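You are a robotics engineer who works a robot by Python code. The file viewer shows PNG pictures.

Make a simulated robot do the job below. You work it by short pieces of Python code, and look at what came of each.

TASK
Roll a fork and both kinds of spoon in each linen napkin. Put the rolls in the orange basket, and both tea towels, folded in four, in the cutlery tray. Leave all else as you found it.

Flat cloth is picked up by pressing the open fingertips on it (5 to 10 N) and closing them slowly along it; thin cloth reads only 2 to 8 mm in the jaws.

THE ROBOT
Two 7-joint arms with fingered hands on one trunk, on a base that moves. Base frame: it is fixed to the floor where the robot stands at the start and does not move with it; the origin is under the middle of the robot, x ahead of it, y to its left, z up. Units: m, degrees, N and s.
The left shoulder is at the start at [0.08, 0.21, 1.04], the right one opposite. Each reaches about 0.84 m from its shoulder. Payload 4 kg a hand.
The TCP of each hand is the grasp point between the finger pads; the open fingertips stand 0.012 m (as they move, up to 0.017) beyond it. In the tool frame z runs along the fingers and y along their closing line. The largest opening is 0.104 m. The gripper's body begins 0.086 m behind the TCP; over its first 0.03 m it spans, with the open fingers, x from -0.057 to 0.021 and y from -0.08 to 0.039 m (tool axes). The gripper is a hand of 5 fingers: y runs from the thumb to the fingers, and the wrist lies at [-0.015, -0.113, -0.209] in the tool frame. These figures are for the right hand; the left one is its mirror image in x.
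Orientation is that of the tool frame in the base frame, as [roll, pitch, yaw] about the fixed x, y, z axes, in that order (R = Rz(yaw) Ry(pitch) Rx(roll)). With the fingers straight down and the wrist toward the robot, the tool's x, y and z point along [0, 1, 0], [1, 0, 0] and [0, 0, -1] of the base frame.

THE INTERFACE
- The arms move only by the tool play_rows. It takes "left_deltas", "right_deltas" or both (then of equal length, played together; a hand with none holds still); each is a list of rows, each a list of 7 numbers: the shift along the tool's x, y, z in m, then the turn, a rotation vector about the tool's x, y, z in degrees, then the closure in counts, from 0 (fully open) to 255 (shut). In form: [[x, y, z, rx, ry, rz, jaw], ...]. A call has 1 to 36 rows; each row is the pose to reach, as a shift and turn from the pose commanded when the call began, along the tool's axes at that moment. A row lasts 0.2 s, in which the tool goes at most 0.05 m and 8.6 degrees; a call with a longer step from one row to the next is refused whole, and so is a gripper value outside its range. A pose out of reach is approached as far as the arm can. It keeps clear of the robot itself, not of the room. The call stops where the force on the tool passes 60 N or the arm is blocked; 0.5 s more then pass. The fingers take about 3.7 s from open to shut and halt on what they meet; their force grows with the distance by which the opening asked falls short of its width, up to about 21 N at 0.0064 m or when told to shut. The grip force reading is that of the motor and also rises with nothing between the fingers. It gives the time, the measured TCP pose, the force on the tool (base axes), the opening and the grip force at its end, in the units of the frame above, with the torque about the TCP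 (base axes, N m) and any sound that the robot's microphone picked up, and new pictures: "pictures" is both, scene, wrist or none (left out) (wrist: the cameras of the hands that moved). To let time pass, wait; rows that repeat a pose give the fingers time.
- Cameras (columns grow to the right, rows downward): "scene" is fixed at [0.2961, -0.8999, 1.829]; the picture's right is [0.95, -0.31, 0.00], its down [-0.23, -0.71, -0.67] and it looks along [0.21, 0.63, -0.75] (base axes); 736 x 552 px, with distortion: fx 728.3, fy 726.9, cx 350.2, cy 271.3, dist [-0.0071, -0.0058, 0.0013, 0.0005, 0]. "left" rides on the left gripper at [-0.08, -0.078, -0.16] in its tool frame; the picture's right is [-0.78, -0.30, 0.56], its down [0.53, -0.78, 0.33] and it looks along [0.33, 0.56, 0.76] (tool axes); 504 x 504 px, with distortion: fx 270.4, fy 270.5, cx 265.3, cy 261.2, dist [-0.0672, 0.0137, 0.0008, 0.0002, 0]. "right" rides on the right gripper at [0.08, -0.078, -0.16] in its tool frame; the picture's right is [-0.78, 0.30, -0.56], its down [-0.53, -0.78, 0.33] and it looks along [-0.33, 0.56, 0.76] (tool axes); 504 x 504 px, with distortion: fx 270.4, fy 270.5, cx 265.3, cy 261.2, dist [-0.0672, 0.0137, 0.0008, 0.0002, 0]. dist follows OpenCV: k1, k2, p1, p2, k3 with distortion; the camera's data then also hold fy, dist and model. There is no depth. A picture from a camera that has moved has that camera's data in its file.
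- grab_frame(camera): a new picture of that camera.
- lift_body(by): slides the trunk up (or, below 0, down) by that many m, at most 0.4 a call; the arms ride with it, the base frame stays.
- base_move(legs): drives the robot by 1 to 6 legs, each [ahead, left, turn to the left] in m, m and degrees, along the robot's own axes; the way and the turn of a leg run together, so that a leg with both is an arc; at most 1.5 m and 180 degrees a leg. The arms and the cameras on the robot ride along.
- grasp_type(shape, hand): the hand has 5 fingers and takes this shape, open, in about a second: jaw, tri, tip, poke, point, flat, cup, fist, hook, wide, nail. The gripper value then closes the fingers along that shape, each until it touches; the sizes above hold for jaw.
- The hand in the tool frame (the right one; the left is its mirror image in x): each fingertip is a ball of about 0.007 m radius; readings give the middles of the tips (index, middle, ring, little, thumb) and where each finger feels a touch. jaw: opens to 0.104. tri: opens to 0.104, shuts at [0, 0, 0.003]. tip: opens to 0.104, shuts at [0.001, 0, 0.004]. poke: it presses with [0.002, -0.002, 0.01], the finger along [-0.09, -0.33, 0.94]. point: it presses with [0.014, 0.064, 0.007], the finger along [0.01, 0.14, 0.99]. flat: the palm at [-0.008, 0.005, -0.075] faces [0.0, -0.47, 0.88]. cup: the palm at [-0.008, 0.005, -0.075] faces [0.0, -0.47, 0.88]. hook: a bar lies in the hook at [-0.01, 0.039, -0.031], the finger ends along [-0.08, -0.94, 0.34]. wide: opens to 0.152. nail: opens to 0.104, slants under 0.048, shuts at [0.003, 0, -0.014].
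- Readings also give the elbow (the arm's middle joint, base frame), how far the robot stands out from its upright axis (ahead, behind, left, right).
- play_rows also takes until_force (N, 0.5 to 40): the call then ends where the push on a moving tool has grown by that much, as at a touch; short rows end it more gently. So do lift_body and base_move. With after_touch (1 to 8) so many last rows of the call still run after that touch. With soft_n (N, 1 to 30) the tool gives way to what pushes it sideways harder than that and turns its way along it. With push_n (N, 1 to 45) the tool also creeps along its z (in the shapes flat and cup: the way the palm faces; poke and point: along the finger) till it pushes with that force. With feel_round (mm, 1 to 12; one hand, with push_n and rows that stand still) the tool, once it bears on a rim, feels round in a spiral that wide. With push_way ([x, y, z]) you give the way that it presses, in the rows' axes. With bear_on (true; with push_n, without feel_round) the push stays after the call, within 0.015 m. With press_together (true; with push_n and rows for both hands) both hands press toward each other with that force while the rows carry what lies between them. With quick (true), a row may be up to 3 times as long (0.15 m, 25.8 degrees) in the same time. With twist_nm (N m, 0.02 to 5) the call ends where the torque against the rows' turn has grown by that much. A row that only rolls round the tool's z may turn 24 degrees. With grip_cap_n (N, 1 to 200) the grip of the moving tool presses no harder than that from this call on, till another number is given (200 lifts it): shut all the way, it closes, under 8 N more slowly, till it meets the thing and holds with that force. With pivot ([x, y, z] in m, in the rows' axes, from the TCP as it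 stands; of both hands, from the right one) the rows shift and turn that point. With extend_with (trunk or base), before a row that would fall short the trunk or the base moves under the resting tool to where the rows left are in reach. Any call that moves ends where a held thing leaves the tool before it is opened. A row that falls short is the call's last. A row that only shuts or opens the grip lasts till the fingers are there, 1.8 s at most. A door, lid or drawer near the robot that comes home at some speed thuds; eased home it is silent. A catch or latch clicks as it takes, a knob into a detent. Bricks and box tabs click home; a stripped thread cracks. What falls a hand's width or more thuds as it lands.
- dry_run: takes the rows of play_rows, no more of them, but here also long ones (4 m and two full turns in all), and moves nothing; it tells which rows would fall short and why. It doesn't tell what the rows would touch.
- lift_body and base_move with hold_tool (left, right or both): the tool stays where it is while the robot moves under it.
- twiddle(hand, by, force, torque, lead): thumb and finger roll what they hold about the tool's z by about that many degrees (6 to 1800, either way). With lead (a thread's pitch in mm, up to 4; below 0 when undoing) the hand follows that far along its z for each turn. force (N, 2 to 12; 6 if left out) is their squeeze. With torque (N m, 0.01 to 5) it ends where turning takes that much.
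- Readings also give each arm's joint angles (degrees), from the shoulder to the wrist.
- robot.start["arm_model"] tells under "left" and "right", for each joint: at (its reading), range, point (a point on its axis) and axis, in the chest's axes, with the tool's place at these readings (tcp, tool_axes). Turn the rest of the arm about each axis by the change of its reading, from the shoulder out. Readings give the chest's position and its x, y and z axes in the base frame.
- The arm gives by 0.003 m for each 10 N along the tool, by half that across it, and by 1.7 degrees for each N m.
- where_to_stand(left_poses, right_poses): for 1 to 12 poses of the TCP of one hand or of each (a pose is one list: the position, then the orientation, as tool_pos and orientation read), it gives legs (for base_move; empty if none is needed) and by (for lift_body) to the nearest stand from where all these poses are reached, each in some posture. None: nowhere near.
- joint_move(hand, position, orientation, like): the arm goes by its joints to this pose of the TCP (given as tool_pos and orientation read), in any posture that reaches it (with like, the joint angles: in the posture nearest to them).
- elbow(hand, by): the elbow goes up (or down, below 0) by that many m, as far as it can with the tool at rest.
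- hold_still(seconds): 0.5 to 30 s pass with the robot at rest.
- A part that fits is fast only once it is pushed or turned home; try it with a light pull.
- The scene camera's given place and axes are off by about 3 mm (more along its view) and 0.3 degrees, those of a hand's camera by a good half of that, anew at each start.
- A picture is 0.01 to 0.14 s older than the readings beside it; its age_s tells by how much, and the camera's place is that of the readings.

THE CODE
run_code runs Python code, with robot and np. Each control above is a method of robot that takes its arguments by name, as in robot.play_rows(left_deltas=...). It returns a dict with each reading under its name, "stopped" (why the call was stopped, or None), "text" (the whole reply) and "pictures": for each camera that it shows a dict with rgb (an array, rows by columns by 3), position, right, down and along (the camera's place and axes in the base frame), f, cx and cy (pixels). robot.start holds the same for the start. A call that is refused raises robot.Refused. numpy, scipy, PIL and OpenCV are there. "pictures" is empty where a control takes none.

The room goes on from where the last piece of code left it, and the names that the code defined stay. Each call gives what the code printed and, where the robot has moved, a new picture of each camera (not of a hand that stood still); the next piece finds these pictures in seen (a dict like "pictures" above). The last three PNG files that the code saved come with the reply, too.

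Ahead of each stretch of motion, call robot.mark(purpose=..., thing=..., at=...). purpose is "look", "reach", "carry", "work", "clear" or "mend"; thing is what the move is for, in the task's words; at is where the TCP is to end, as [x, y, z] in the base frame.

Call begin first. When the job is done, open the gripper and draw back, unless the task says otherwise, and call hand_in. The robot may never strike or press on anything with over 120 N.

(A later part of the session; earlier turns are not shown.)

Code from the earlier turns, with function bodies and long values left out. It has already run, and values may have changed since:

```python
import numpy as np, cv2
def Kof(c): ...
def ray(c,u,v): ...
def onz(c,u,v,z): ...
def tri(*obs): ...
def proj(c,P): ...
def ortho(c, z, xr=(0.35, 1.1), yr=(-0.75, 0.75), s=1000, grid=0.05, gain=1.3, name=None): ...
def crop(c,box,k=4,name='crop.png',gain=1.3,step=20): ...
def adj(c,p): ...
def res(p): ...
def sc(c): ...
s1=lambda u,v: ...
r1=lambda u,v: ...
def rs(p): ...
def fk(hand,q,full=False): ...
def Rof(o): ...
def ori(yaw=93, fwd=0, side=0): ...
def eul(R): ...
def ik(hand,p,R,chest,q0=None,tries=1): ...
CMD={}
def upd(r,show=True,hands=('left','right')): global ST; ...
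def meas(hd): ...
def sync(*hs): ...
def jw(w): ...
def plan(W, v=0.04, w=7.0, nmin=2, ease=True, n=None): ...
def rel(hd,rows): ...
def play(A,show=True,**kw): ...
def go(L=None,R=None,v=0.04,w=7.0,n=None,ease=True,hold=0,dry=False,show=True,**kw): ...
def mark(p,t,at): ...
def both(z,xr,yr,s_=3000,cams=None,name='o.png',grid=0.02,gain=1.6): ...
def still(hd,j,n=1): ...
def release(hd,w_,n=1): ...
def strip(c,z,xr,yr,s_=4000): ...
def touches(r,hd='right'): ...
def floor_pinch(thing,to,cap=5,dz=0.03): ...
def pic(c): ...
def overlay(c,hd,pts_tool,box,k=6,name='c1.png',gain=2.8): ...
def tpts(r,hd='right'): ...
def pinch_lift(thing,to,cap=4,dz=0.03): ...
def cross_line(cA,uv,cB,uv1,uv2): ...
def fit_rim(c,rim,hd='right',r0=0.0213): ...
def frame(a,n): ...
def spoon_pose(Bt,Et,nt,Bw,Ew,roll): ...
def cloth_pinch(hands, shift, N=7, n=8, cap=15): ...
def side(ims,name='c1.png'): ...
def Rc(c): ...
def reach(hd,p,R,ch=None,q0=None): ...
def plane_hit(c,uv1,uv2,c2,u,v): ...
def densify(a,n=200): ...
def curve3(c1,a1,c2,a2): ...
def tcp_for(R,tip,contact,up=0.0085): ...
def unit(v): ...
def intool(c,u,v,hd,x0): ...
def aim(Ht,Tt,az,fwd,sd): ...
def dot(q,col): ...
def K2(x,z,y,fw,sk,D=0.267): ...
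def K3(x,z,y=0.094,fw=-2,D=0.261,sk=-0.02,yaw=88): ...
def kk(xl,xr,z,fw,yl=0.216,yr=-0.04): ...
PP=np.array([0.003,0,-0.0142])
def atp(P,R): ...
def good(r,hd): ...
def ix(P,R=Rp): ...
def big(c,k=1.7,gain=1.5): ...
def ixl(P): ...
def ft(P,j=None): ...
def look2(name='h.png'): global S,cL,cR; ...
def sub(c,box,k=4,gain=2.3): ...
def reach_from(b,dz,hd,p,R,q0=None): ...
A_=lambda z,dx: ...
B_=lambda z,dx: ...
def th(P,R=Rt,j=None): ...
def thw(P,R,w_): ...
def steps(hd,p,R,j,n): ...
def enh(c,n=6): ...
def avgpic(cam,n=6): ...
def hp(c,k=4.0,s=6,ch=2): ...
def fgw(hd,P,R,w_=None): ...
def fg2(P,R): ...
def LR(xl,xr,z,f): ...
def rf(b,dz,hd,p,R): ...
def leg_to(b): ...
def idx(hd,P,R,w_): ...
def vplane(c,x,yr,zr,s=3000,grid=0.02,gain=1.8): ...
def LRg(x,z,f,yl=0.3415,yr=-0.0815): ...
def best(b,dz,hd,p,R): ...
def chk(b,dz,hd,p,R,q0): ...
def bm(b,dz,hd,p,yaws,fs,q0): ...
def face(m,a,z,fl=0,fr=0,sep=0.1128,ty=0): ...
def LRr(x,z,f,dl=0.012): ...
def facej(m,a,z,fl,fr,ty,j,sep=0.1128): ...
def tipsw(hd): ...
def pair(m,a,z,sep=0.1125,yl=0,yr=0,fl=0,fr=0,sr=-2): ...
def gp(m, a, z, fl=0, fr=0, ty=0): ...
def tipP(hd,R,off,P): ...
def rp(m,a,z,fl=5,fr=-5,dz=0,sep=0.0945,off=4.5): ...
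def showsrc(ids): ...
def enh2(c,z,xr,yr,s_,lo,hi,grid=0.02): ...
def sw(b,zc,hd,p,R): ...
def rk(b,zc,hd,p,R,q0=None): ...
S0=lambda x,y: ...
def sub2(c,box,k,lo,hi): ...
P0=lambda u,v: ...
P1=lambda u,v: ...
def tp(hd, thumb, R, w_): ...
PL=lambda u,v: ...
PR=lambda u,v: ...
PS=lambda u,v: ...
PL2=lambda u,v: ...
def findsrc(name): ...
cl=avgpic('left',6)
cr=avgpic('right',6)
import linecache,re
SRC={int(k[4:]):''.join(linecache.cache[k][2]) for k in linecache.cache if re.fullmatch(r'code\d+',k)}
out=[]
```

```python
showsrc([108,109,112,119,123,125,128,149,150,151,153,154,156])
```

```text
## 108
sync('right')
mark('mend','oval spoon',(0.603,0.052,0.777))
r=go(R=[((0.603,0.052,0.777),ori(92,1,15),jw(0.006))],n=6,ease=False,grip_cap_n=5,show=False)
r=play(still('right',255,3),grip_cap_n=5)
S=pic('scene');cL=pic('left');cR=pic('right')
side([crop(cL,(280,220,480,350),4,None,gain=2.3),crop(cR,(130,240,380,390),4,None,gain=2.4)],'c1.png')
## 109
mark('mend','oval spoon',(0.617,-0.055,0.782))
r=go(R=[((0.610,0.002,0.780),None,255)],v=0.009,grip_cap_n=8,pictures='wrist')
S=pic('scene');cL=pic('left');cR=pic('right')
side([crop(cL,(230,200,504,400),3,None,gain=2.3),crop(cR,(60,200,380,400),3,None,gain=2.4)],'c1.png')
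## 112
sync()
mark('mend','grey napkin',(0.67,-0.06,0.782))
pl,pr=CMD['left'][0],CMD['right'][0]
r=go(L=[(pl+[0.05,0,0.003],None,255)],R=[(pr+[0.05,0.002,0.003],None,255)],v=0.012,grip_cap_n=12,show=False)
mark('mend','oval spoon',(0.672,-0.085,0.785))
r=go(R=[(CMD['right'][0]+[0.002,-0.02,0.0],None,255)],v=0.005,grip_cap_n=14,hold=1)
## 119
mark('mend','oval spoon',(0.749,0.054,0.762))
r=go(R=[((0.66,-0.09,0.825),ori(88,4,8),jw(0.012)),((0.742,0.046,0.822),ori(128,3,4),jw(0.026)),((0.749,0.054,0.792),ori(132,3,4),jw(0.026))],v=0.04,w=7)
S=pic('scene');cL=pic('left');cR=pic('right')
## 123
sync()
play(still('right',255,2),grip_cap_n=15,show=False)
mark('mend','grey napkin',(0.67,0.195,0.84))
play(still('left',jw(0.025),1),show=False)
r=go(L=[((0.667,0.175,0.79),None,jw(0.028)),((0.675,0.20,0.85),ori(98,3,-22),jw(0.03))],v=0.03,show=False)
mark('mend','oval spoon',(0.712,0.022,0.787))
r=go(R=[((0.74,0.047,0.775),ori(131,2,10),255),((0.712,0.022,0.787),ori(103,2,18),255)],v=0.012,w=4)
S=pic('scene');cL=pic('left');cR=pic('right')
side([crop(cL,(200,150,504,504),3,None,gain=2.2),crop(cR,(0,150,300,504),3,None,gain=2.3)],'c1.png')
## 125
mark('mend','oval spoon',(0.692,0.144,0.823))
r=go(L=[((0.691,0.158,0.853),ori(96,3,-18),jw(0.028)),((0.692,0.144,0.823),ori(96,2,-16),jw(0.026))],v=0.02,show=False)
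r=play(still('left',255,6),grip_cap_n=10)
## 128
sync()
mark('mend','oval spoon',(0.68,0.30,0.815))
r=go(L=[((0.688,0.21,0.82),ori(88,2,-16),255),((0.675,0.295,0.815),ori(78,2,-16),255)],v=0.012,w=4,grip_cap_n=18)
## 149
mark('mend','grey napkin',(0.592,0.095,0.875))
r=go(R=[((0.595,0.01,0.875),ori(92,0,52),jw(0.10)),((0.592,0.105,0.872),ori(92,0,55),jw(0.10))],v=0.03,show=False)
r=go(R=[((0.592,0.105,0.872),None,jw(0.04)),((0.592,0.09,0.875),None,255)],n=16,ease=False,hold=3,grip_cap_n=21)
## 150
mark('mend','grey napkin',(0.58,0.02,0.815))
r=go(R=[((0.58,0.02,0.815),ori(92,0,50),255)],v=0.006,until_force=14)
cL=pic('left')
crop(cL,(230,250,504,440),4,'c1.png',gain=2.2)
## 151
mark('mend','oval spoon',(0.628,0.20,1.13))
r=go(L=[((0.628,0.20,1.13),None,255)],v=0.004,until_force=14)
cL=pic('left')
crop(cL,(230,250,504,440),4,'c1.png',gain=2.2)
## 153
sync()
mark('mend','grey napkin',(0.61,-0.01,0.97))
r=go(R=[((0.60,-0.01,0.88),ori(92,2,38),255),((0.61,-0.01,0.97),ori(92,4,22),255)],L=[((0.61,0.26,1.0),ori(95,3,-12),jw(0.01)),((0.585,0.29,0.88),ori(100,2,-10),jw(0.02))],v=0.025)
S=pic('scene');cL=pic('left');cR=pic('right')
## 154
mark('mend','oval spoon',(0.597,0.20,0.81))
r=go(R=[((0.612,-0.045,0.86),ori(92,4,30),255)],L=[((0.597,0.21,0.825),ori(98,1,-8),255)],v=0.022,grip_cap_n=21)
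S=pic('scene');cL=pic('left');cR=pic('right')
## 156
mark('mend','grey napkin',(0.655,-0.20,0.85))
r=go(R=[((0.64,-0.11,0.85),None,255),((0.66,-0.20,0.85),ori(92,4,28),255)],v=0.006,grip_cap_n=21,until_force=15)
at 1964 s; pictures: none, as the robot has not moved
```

```python
N,e=tri((cl,795/1.8,688/1.8),(cr,45/1.8,452/1.8));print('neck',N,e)
for z in (0.755,0.765,0.775):
    print(z,'entry',onz(cl,220+440/4,280+555/4,z).round(3),'end',onz(cl,220+195/4,280+635/4,z).round(3),'tip',onz(cr,225/1.8,578/1.8,z).round(3),'corner',onz(cr,388/1.8,652/1.8,z).round(3))
for s_ in (20,-20): print(s_,ori(92,0,s_).apply([0,0,-0.16]).round(3))
print(findsrc('plan'));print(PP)
side([sub2(cr,(0,170,180,350),5,15,170),sub2(cl,(324,280,504,460),5,15,170)],'a.png')
```

```text
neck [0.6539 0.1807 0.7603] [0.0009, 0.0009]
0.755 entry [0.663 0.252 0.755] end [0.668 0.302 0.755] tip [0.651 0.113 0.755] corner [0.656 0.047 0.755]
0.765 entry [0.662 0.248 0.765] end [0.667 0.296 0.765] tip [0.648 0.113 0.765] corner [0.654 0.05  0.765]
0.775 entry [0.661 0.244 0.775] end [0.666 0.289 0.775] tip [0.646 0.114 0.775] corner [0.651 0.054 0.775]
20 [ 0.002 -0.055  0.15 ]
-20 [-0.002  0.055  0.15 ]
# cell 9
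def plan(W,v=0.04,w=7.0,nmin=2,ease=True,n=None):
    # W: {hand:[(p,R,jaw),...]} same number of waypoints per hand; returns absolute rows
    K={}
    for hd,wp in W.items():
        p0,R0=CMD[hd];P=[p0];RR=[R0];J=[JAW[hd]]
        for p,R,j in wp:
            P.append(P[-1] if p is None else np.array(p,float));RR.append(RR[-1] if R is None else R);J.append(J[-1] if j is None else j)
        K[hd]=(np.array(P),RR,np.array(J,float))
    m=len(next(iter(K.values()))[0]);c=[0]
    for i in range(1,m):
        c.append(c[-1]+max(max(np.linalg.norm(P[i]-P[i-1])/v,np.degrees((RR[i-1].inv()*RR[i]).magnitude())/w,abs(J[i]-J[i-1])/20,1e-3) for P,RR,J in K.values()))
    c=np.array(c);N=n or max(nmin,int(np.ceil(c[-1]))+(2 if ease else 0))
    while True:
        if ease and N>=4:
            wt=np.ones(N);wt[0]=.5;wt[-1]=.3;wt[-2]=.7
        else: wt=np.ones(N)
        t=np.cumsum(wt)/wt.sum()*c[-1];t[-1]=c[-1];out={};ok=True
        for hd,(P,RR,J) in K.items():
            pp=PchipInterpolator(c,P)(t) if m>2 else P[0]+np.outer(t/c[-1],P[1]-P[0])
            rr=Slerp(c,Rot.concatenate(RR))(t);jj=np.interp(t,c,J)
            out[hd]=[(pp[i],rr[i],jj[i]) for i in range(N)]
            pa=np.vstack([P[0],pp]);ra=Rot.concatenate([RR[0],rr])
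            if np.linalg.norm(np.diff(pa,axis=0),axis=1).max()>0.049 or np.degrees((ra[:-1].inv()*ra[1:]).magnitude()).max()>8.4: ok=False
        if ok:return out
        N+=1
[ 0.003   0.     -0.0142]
at 1964 s; pictures: a.png
```

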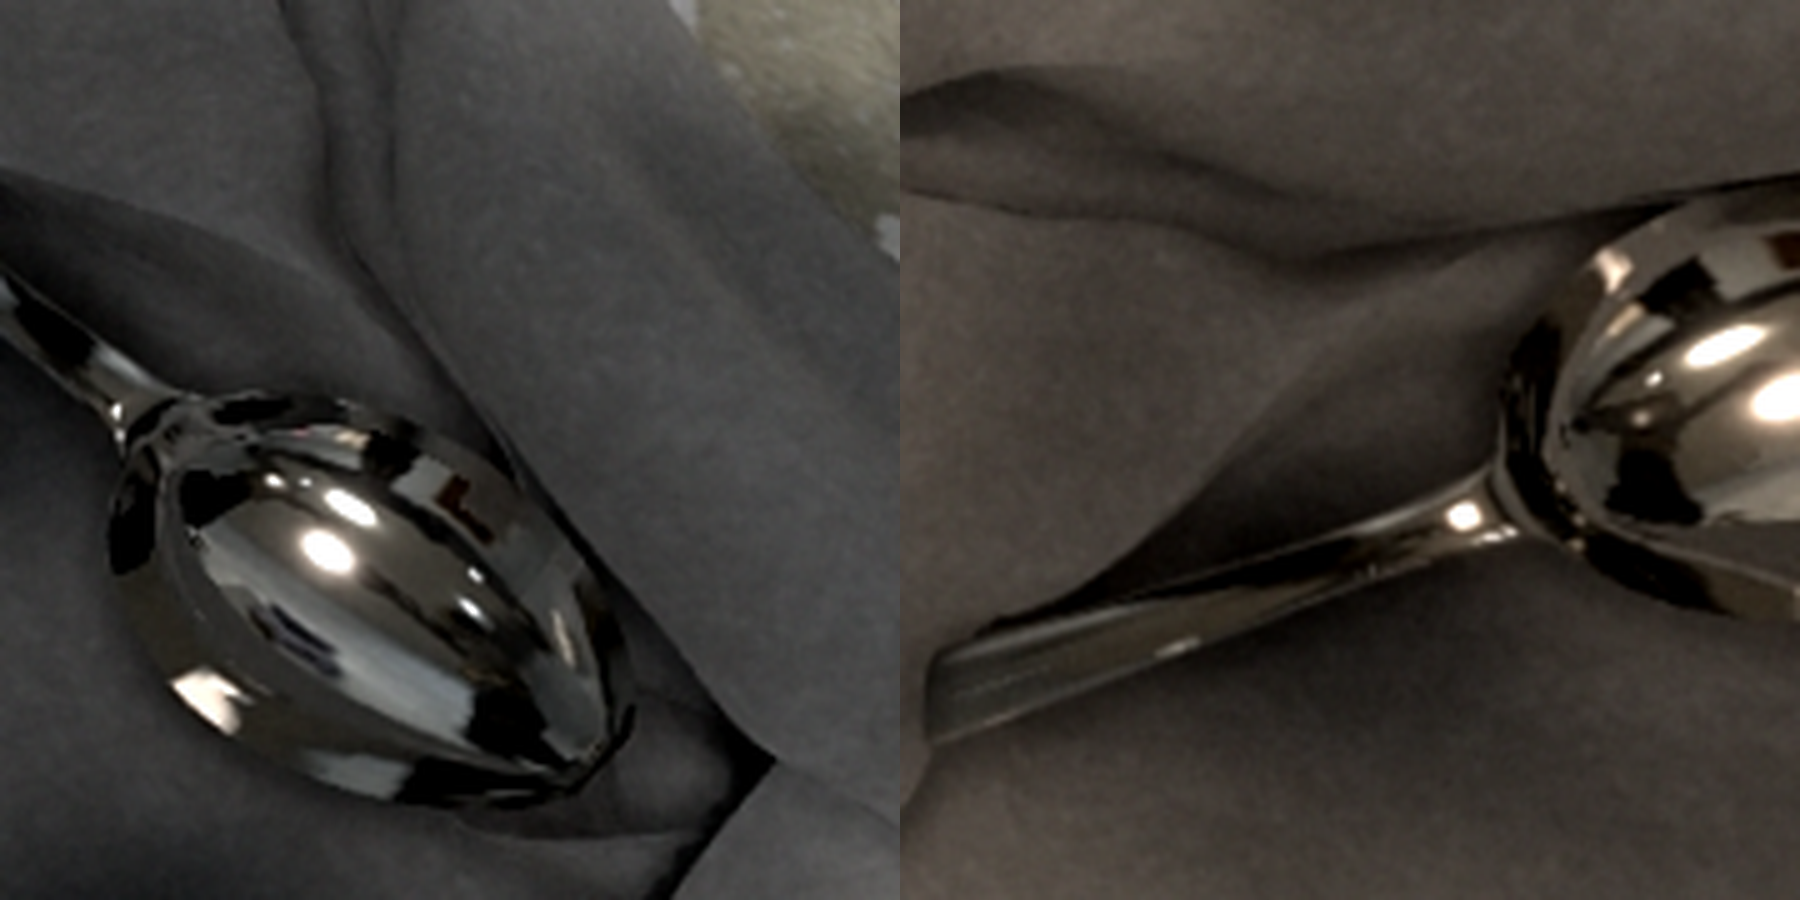

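```python
sync()
pL,RL=CMD['left'];pR,RR=CMD['right']
RL2=ori(88,2,-22);RR2=ori(87,2,16)
Lw=[(pL,ori(87,2,-8),None),(pL+[0,0.004,0],ori(88,2,-18),None),(pL+[0,0.008,0.002],RL2,None)]
Rw=[(pR+[0,0,0.03],RR,jw(0.03)),((0.665,0.12,0.825),ori(90,2,10),jw(0.024)),((0.654,0.185,0.80),RR2,jw(0.018))]
d=go(L=Lw,R=Rw,v=0.025,dry=True)
if 'every row is in reach' in d['text']:
    mark('mend','oval spoon',[0.654,0.195,0.765])
    r=play({'right':[(pR+[0.001,0,-0.004],RR,jw(0.012)),(pR+[0.002,0,-0.006],RR,jw(0.028))]},show=False)
    r=go(L=Lw,R=Rw,v=0.022,w=5,hold=1)
    print(good(r,'left'))
    cs=avgpic('scene',3);cl=avgpic('left',5);cr=avgpic('right',5)
    big(cl,1.8,1.7).save('a.png');big(cr,1.8,1.9).save('b.png')
```

```text
12 rows; every row is in reach
left fingertips at the last pose, as now bent (base frame): [[0.745, 0.246, 0.789], [0.745, 0.262, 0.782], [0.731, 0.304, 0.84], [0.729, 0.316, 0.839], [0.731, 0.253, 0.788]]
right fingertips at the last pose, as now bent (base frame): [[0.665, 0.194, 0.798], [0.664, 0.175, 0.794], [0.645, 0.143, 0.855], [0.644, 0.131, 0.856], [0.649, 0.187, 0.798]]
t 1968.7 stopped: None
  left [0.735, 0.256, 0.7879] [177.9, 22.3, 87.2] F [-0.6, 0.1, -0.3] w 0.0077 gf 14.0 q [42.9, 59.1, -76.2, 64.3, 65.3, -44.3, 20.2] el [0.337, 0.465, 0.974]
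  right [0.6551, 0.1838, 0.7995] [178.0, -15.8, 87.3] F [-1.5, 0.3, -1.5] w 0.0187 gf 0.1 q [-0.1, 62.9, -80.2, 68.4, 26.5, -63.4, 83.0] el [0.421, -0.163, 0.993]
  > left joints allow a turn about the tool's z of: [60.0, -110.0]
  > right joints allow a turn about the tool's z of: [80.0, -50.0]
  > stops so far: 1, the hardest at 63 N
(0.0159, 0.0159)
at 1969 s; pictures: scene, right, left, a.png, b.png
```

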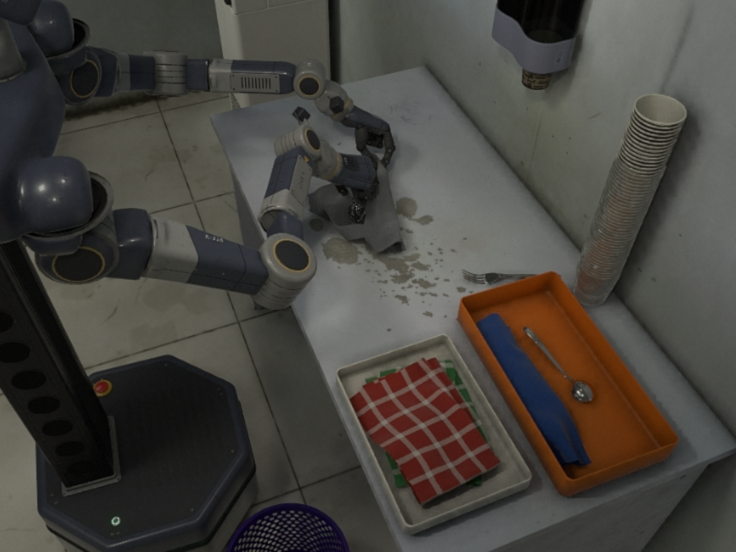

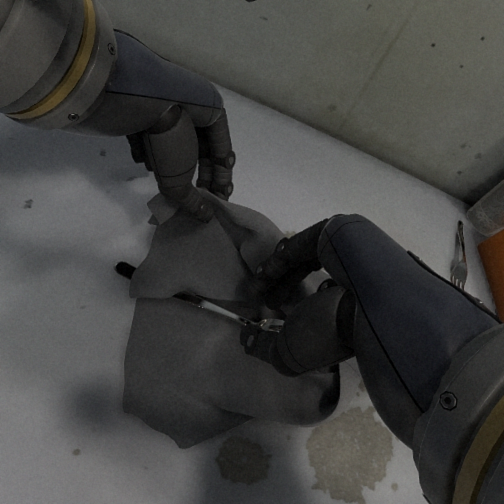

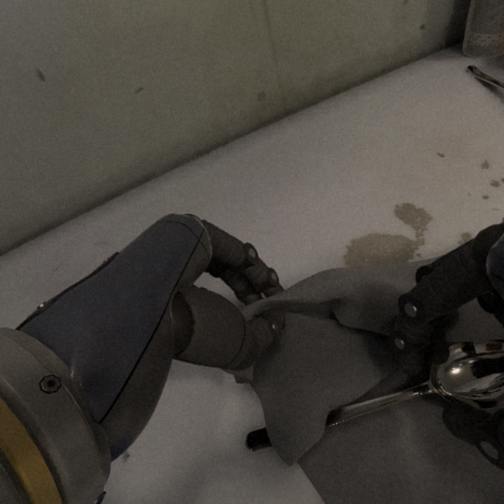

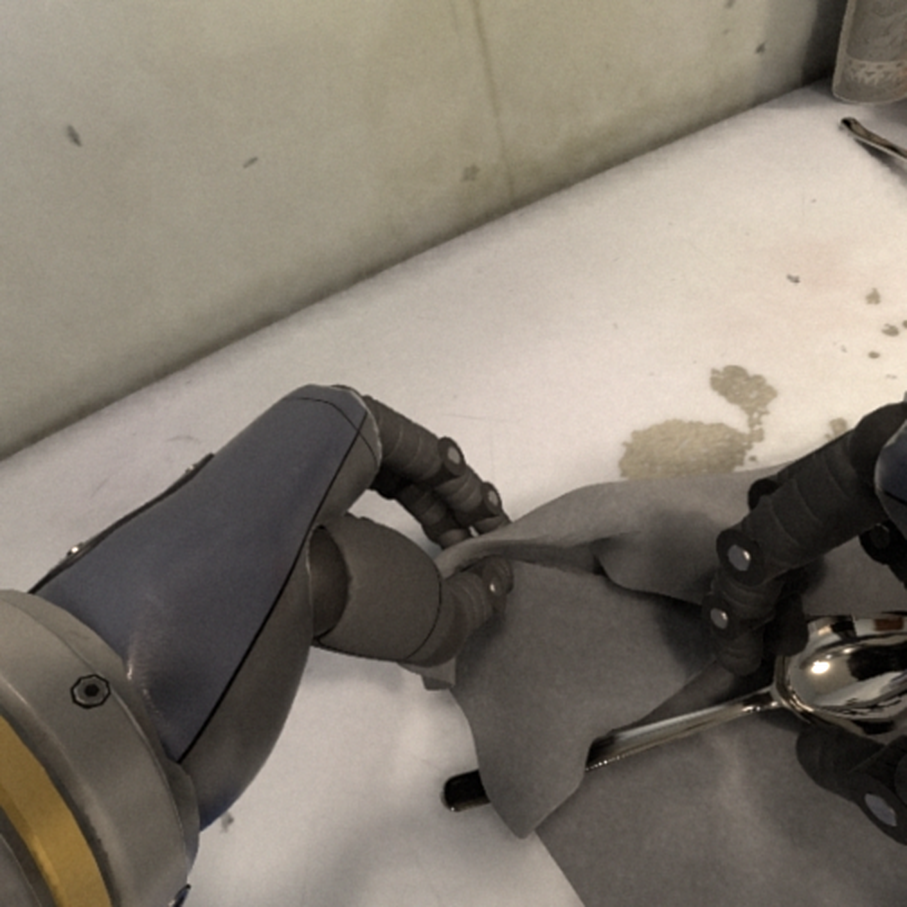

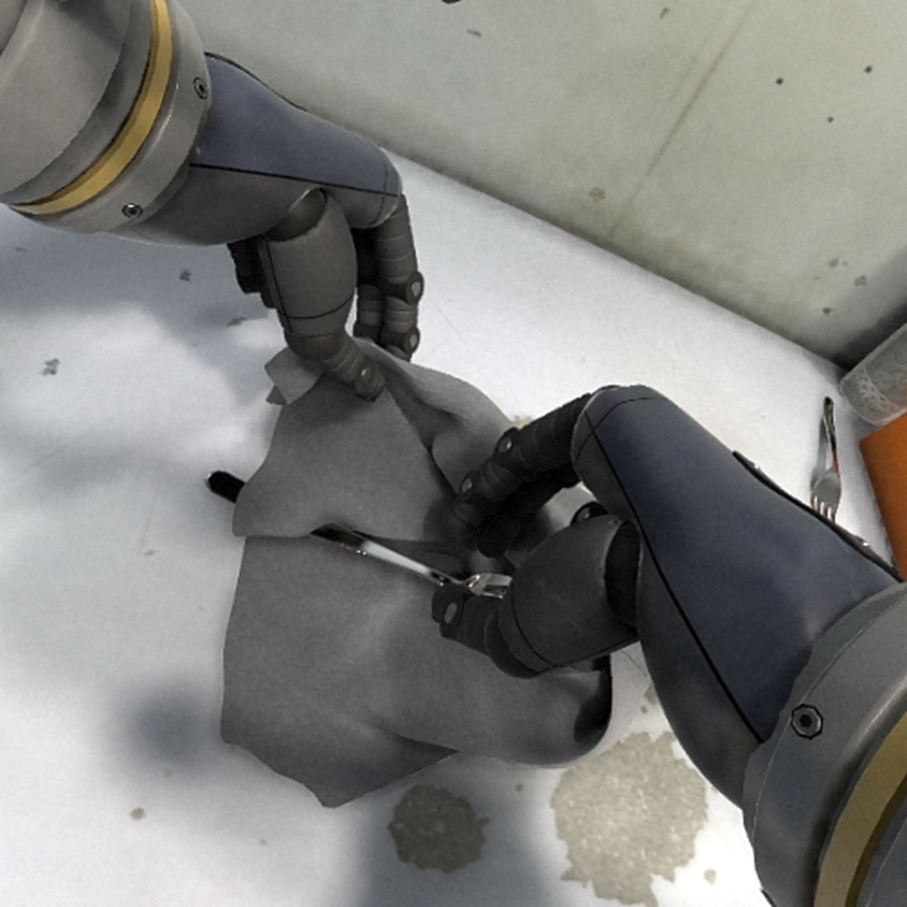

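```python
print('neck',tri((cl,772/1.8,699/1.8),(cr,452/1.8,582/1.8)))
print('entry',tri((cl,588/1.8,755/1.8),(cr,312/1.8,532/1.8)))
print('end',tri((cl,445/1.8,795/1.8),(cr,208/1.8,478/1.8)))
side([sub2(cr,(100,230,300,360),5,15,150),sub2(cl,(304,330,504,460),5,15,150)],'a.png')
print(tipsw('right'))
```

```text
neck (array([0.6548, 0.1832, 0.7708]), [0.0016, 0.0016])
entry (array([0.6626, 0.2494, 0.7488]), [0.0005, 0.0005])
end (array([0.669 , 0.3057, 0.7481]), [0.0018, 0.0018])
[[0.6721, 0.1923, 0.7989], [0.6704, 0.1756, 0.7943], [0.6396, 0.1853, 0.7961]]
at 1969 s; pictures: a.png
```

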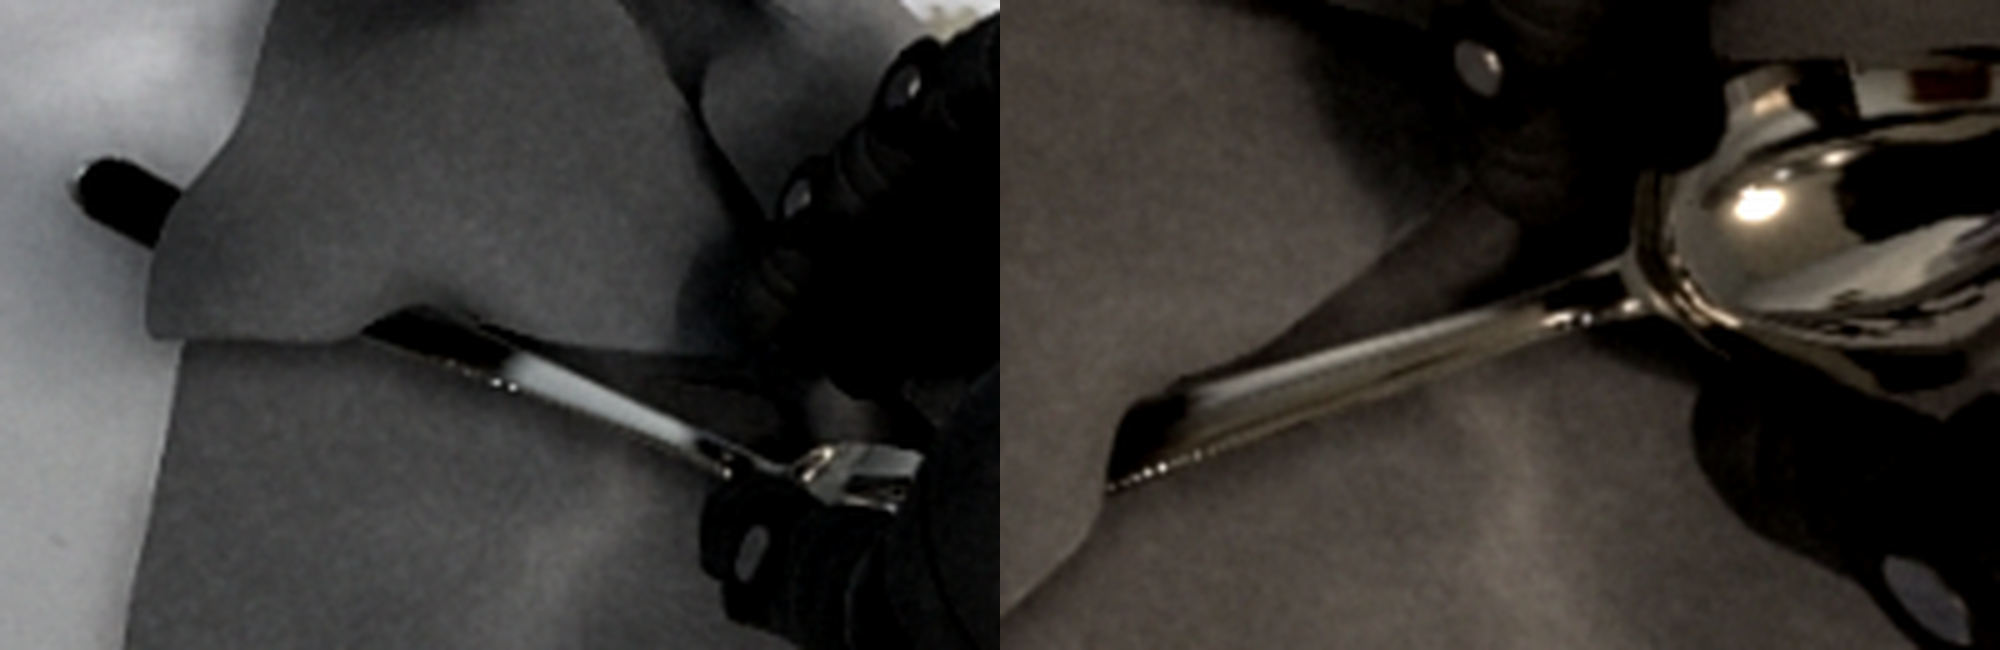

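```python
RR2=ori(83,2,9)
Lw=[((0.733,0.266,0.788),ori(88,2,-24),None),((0.730,0.272,0.788),ori(88,2,-25),None)]
Rw=[((0.6555,0.199,0.785),ori(84,2,11),jw(0.015)),((0.6555,0.203,0.7672),RR2,jw(0.014))]
d=go(L=Lw,R=Rw,v=0.01,dry=True)
if 'every row is in reach' in d['text']:
    mark('mend','oval spoon',Rw[-1][0])
    r=go(L=Lw,R=Rw,v=0.008,w=3,hold=1)
    print(tipsw('right'))
    cl=avgpic('left',5);cr=avgpic('right',5)
    print('neck?',proj(cl,[0.6548,0.1832,0.7708]),proj(cr,[0.6548,0.1832,0.7708]))
    side([sub2(cr,(120,230,320,380),5,10,130),sub2(cl,(304,300,504,450),5,10,130)],'a.png')
```

```text
6 rows; every row is in reach
left fingertips at the last pose, as now bent (base frame): [[0.739, 0.262, 0.79], [0.739, 0.278, 0.782], [0.726, 0.323, 0.837], [0.724, 0.335, 0.836], [0.726, 0.27, 0.788]]
right fingertips at the last pose, as now bent (base frame): [[0.673, 0.21, 0.764], [0.671, 0.192, 0.762], [0.643, 0.171, 0.818], [0.641, 0.159, 0.822], [0.639, 0.205, 0.763]]
t 1971.1 stopped: stopped in row 8 (right hand): the held thing left the tool; the commanded pose is now the measured one
  left [0.7299, 0.2728, 0.788] [177.7, 25.0, 87.1] F [-0.8, -0.5, 0.4] w 0.0077 gf 13.9 q [46.0, 58.3, -75.7, 63.9, 70.8, -44.0, 14.7] el [0.325, 0.473, 0.971]
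  right [0.6561, 0.2028, 0.767] [178.2, -9.0, 83.3] F [-1.3, 0.5, -1.8] w 0.0132 gf 0.1 q [-11.2, 63.5, -79.8, 56.1, 24.8, -66.8, 86.0] el [0.4221, -0.111, 0.995]
  > left joints allow a turn about the tool's z of: [60.0, -110.0]
  > right joints allow a turn about the tool's z of: [50.0, -50.0]
  > stops so far: 1, the hardest at 63 N
  > stopped in row 8 (right hand): the held thing left the tool; the commanded pose is now the measured one
[[0.6708, 0.2101, 0.7647], [0.6691, 0.192, 0.7616], [0.6412, 0.2043, 0.7629]]
neck? [[445.93572742 369.28663556]] [[285.54539266 319.24738046]]
at 1971 s; pictures: scene, right, left, a.png
```

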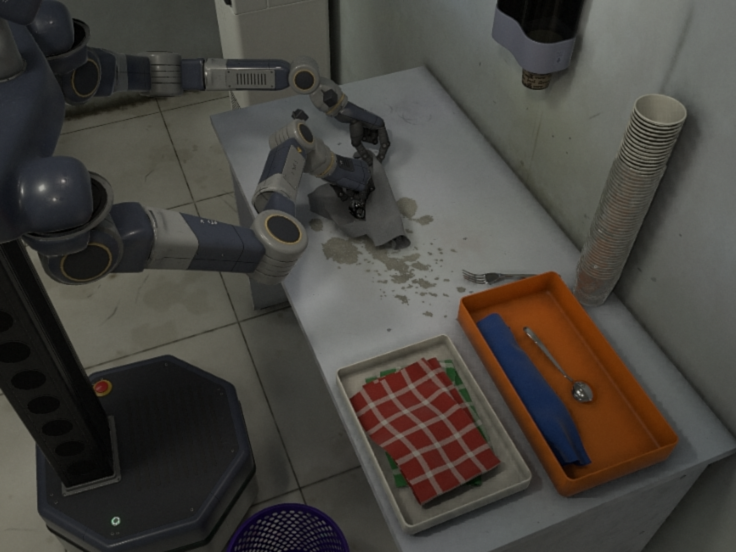

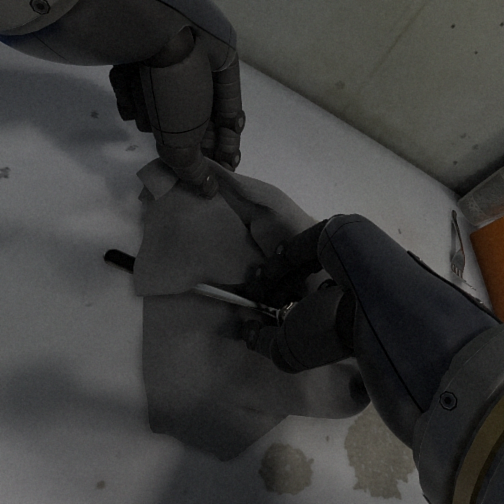

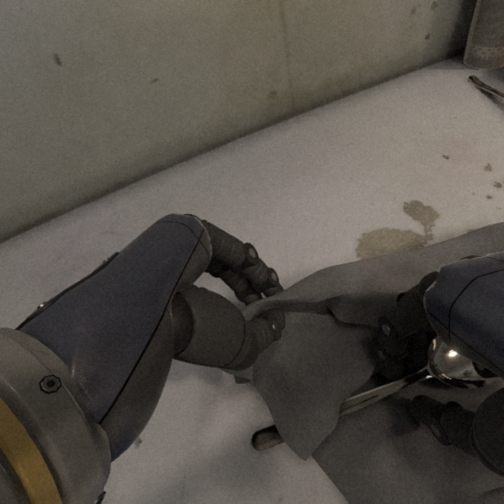

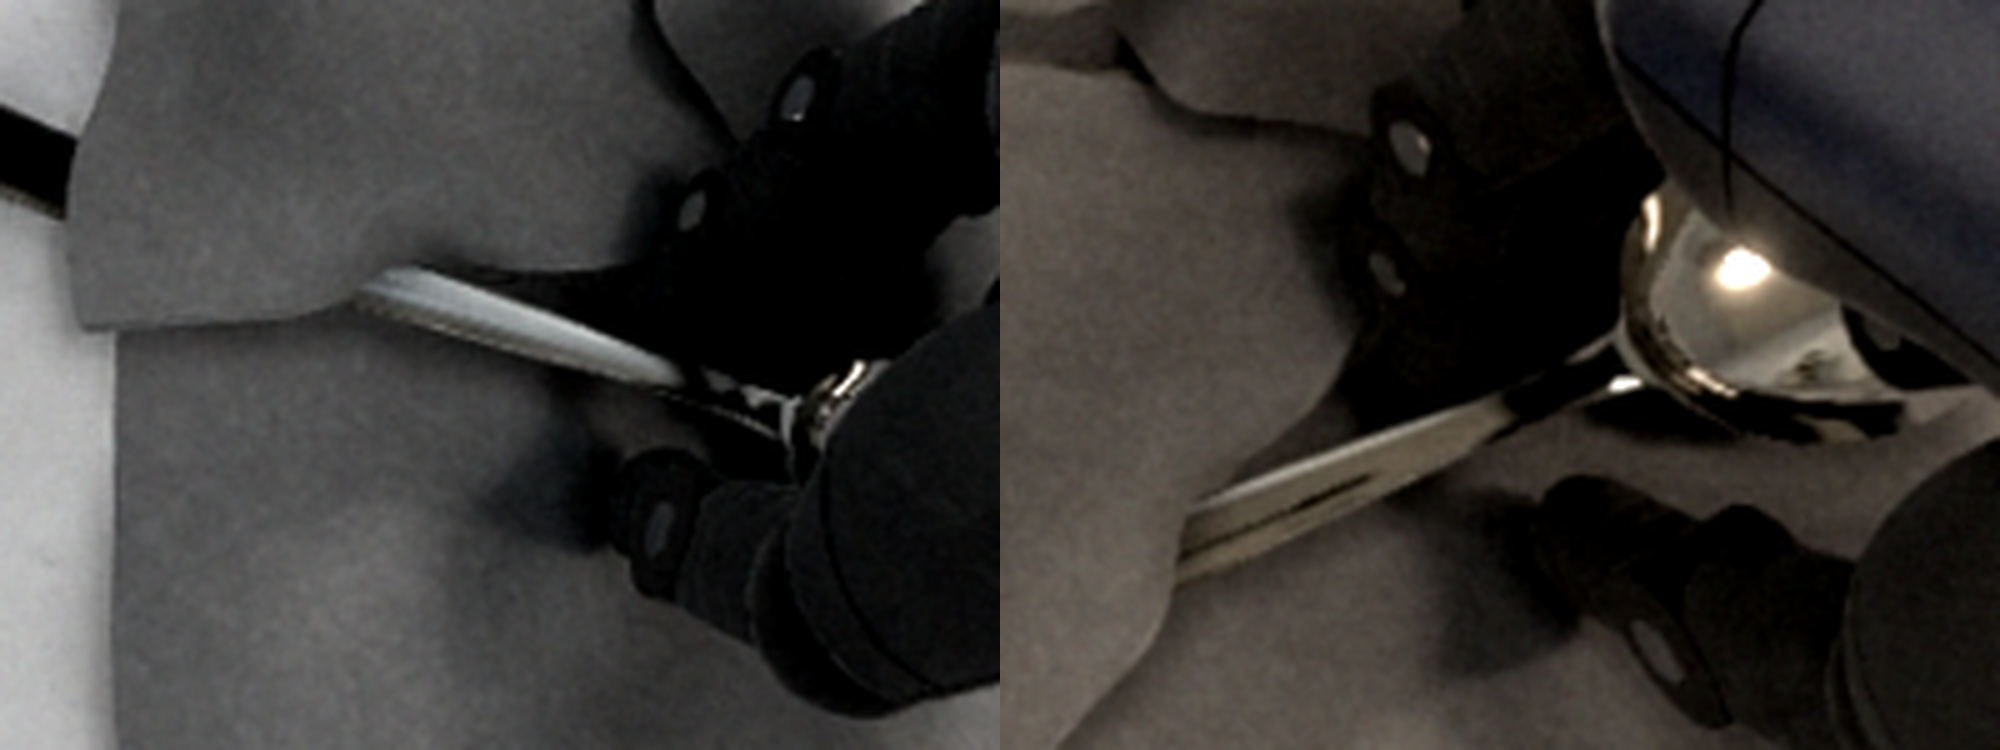

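```python
N,e=tri((cl,427,373),(cr,278,315));print(N,e)
M,e=tri((cl,304+180/5,300+548/5),(cr,120+385/5,230+285/5));print(M,e)
print([l for l in r['text'].split('\n') if 'touch' in l])
```

```text
[0.6571 0.1913 0.7681] [0.0026, 0.0026]
[0.6589 0.2519 0.7608] [0.0025, 0.0025]
[]
at 1971 s; pictures: none, as the robot has not moved
```

```python
mark('mend','oval spoon',[0.657,0.211,0.768])
p=np.array([0.6565,0.2115,0.7675])
r=play({'right':steps('right',p,ori(87,2,8),jw(0.014),2)},show=False)
r=play({'right':[(*CMD['right'],j) for j in (235,255,255,255)]},grip_cap_n=12)
print(r['right_fingertips'])
cl=avgpic('left',5);cr=avgpic('right',5)
side([sub2(cr,(120,230,320,380),5,10,130),sub2(cl,(304,300,504,450),5,10,130)],'a.png')
```

```text
t 1973.3 stopped: None
  right [0.6561, 0.2116, 0.767] [178.2, -8.1, 87.0] F [-1.1, 0.6, -2.4] w 0.011 gf 12.1 q [-12.2, 64.1, -79.7, 54.6, 26.1, -64.8, 82.0] el [0.423, -0.106, 0.998]
  > left_mean force: [-0.82, -0.5, 0.43]
  > right_mean force: [-1.24, 0.57, -2.44]
  > right_touch: [[0.008, 0.0049, 0.0024], [-0.0098, 0.0065, -0.0004], -, -, [0.0008, -0.0001, 0.001]]
  > right joints allow a turn about the tool's z of: [50.0, -50.0]
  > stops so far: 1, the hardest at 63 N
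[[0.0081, 0.0094, 0.0028], [-0.0094, 0.0097, 0.0022], [-0.0245, -0.0066, -0.0645], [-0.0362, -0.0071, -0.0689], [0.001, -0.0058, 0.0001]]
at 1973 s; pictures: scene, right, a.png
```

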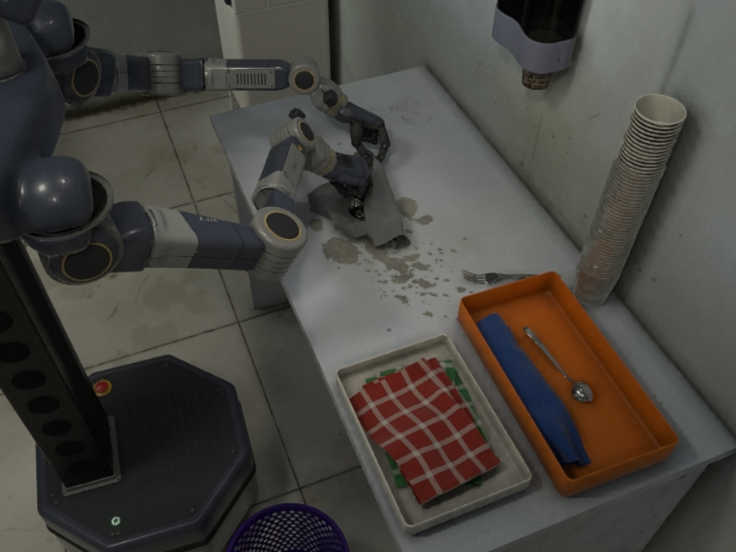

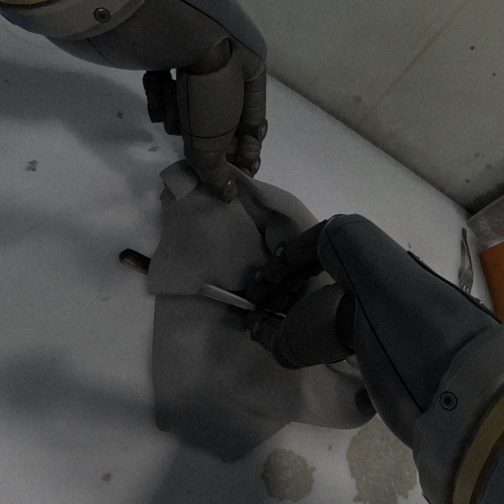

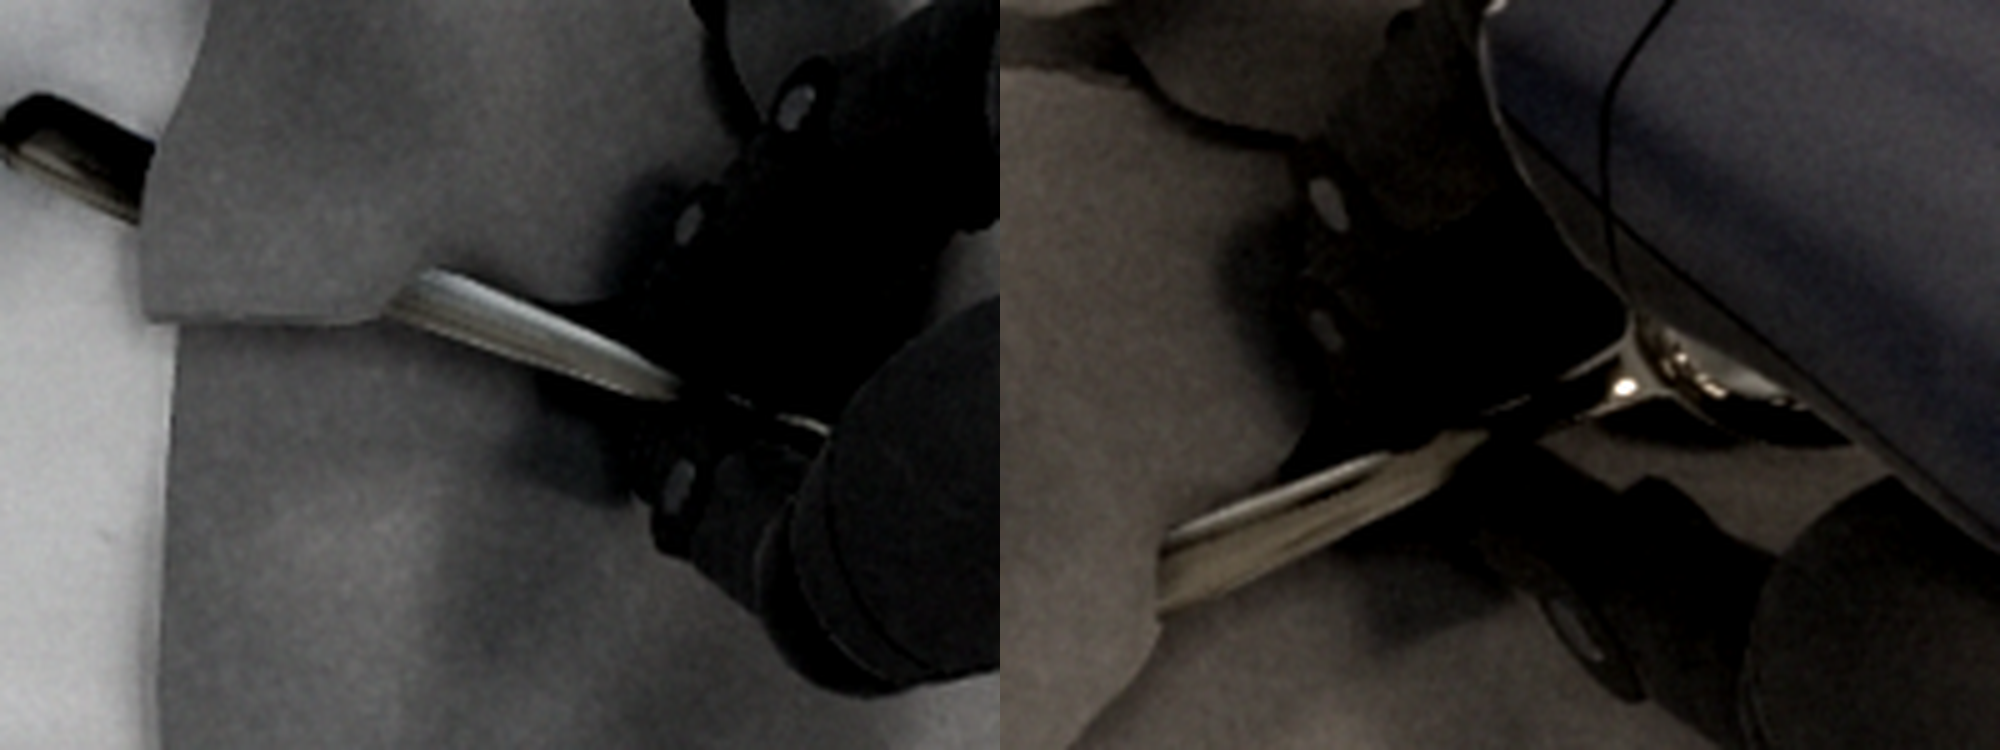

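```python
Lw=[((0.712,0.305,0.786),ori(86,2,-22),255),((0.688,0.333,0.784),ori(82,2,-20),255),((0.678,0.360,0.783),ori(78,2,-20),255)]
d=go(L=Lw,v=0.01,dry=True)
if 'every row is in reach' in d['text']:
    mark('mend','grey linen napkin: draw it off the oval spoon',Lw[-1][0])
    r=go(L=Lw,v=0.006,w=3,until_force=9,grip_cap_n=20)
    print(good(r,'left'),good(r,'right'),r['right_contact_force'])
    cl=avgpic('left',5);cr=avgpic('right',5)
    side([big(cl,1.7,1.8),big(cr,1.7,2.0)],'a.png')
```

```text
13 rows; every row is in reach
left fingertips at the last pose, as now bent (base frame): [[0.686, 0.348, 0.784], [0.689, 0.365, 0.778], [0.682, 0.406, 0.837], [0.682, 0.418, 0.836], [0.674, 0.358, 0.783]]
t 1978.0 stopped: stopped in row 19 (left hand): the force on the tool changed by as much as was asked; the commanded pose now lies on the row's line, as far along as the tool got
  left [0.6807, 0.3447, 0.7837] [177.8, 20.1, 78.4] F [-0.7, -2.8, 0.6] w 0.0 gf 19.4 q [58.1, 57.5, -76.2, 67.8, 79.0, -51.6, -6.4] el [0.279, 0.501, 0.966]
  > right_touch: [-, [-0.0136, 0.0202, -0.0067], -, -, -]
  > left joints allow a turn about the tool's z of: [60.0, -140.0]
  > stops so far: 1, the hardest at 63 N
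  > stopped in row 19 (left hand): the force on the tool changed by as much as was asked; the commanded pose now lies on the row's line, as far along as the tool got
(0.0128, 0.0155) (0.0113, 0.0113) [-1.6, 2.2, -2.1]
at 1978 s; pictures: scene, right, left, a.png
```

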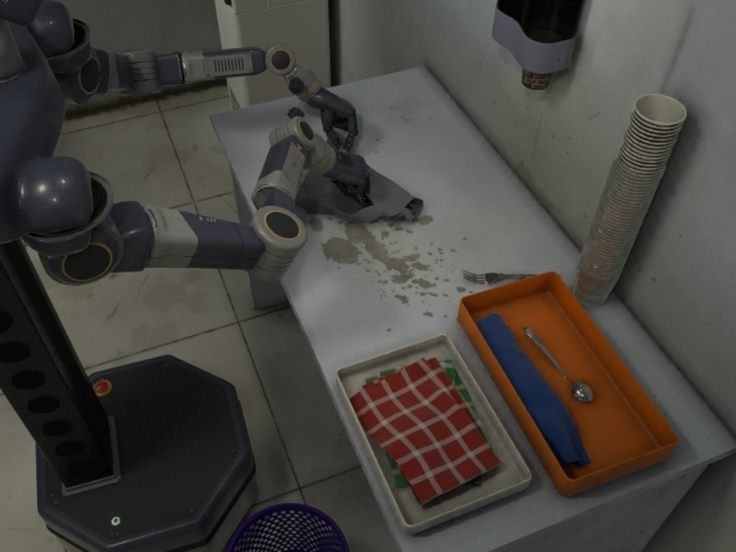

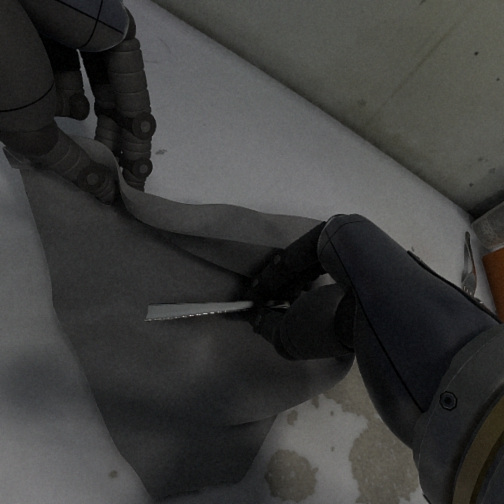

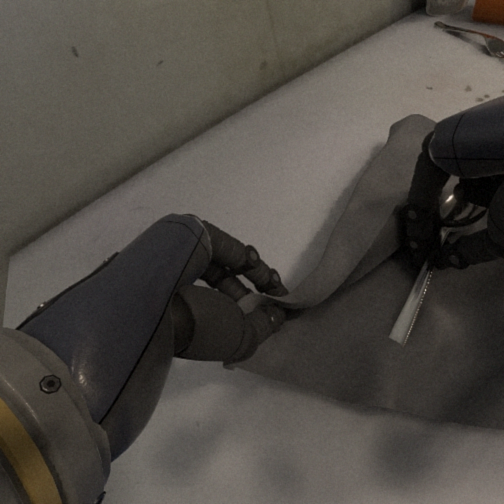

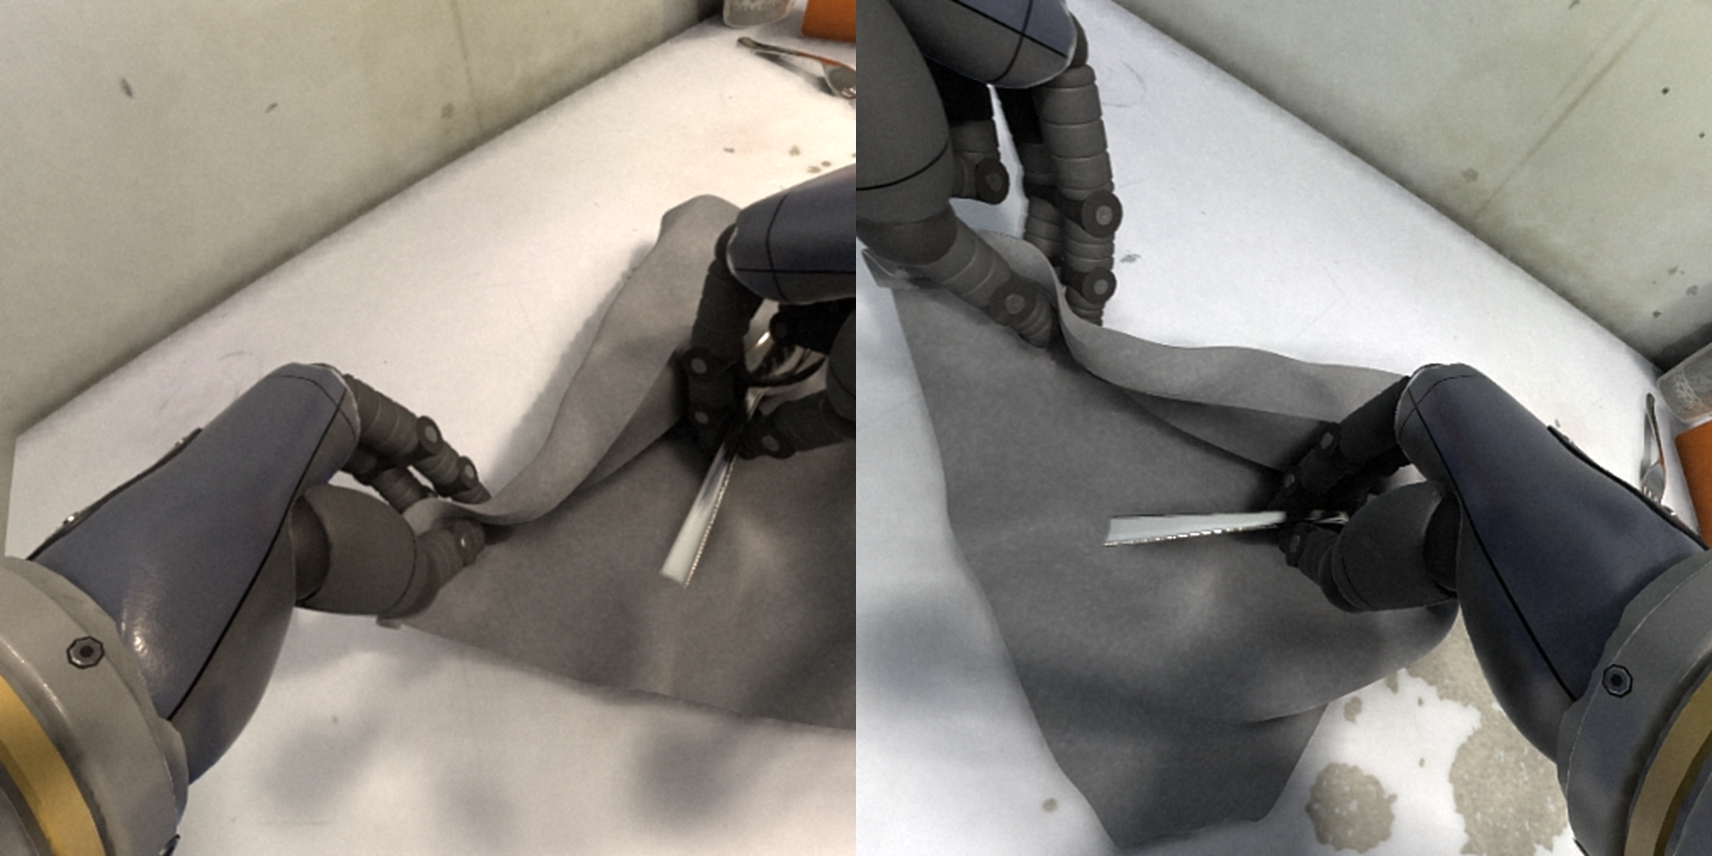

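```python
print([l for l in r['text'].split('\n') if 'touch' in l or 'fingertips' in l or 'grip' in l])
print('entry',tri((cl,675/1.7,580/1.7),(cr,(1106-856)/1.7,532/1.7)))
side([sub2(cr,(130,230,330,380),5,8,110),sub2(cl,(354,170,504,370),5,8,110)],'a.png')
print(tipsw('right'),tipsw('left'))
```

```text
['left_grip_width: 0.0', 'left_grip_force: 19.4', 'left_fingertips: [[-0.0113, 0.0104, 0.0046], [0.0098, 0.002, 0.0024], [0.0254, -0.0041, -0.0656], [0.0366, -0.0055, -0.0704], [-0.0024, -0.0018, 0.0011]]', 'right_grip_width: 0.0', 'right_grip_force: 12.1', 'right_fingertips: [[0.0076, 0.0049, 0.0036], [-0.0094, 0.0051, 0.004], [-0.0248, -0.0037, -0.0648], [-0.0374, -0.0059, -0.0715], [-0.0002, -0.0028, 0.0007]]', 'right_touch: [-, [-0.0136, 0.0202, -0.0067], -, -, -]']
entry (array([0.6227, 0.2837, 0.765 ]), [0.0007, 0.0007])
[[0.6603, 0.2241, 0.766], [0.6599, 0.2074, 0.7632], [0.6522, 0.2163, 0.7675]] [[0.6886, 0.3308, 0.7836], [0.6844, 0.3525, 0.7782], [0.6784, 0.3425, 0.7834]]
at 1978 s; pictures: a.png
```

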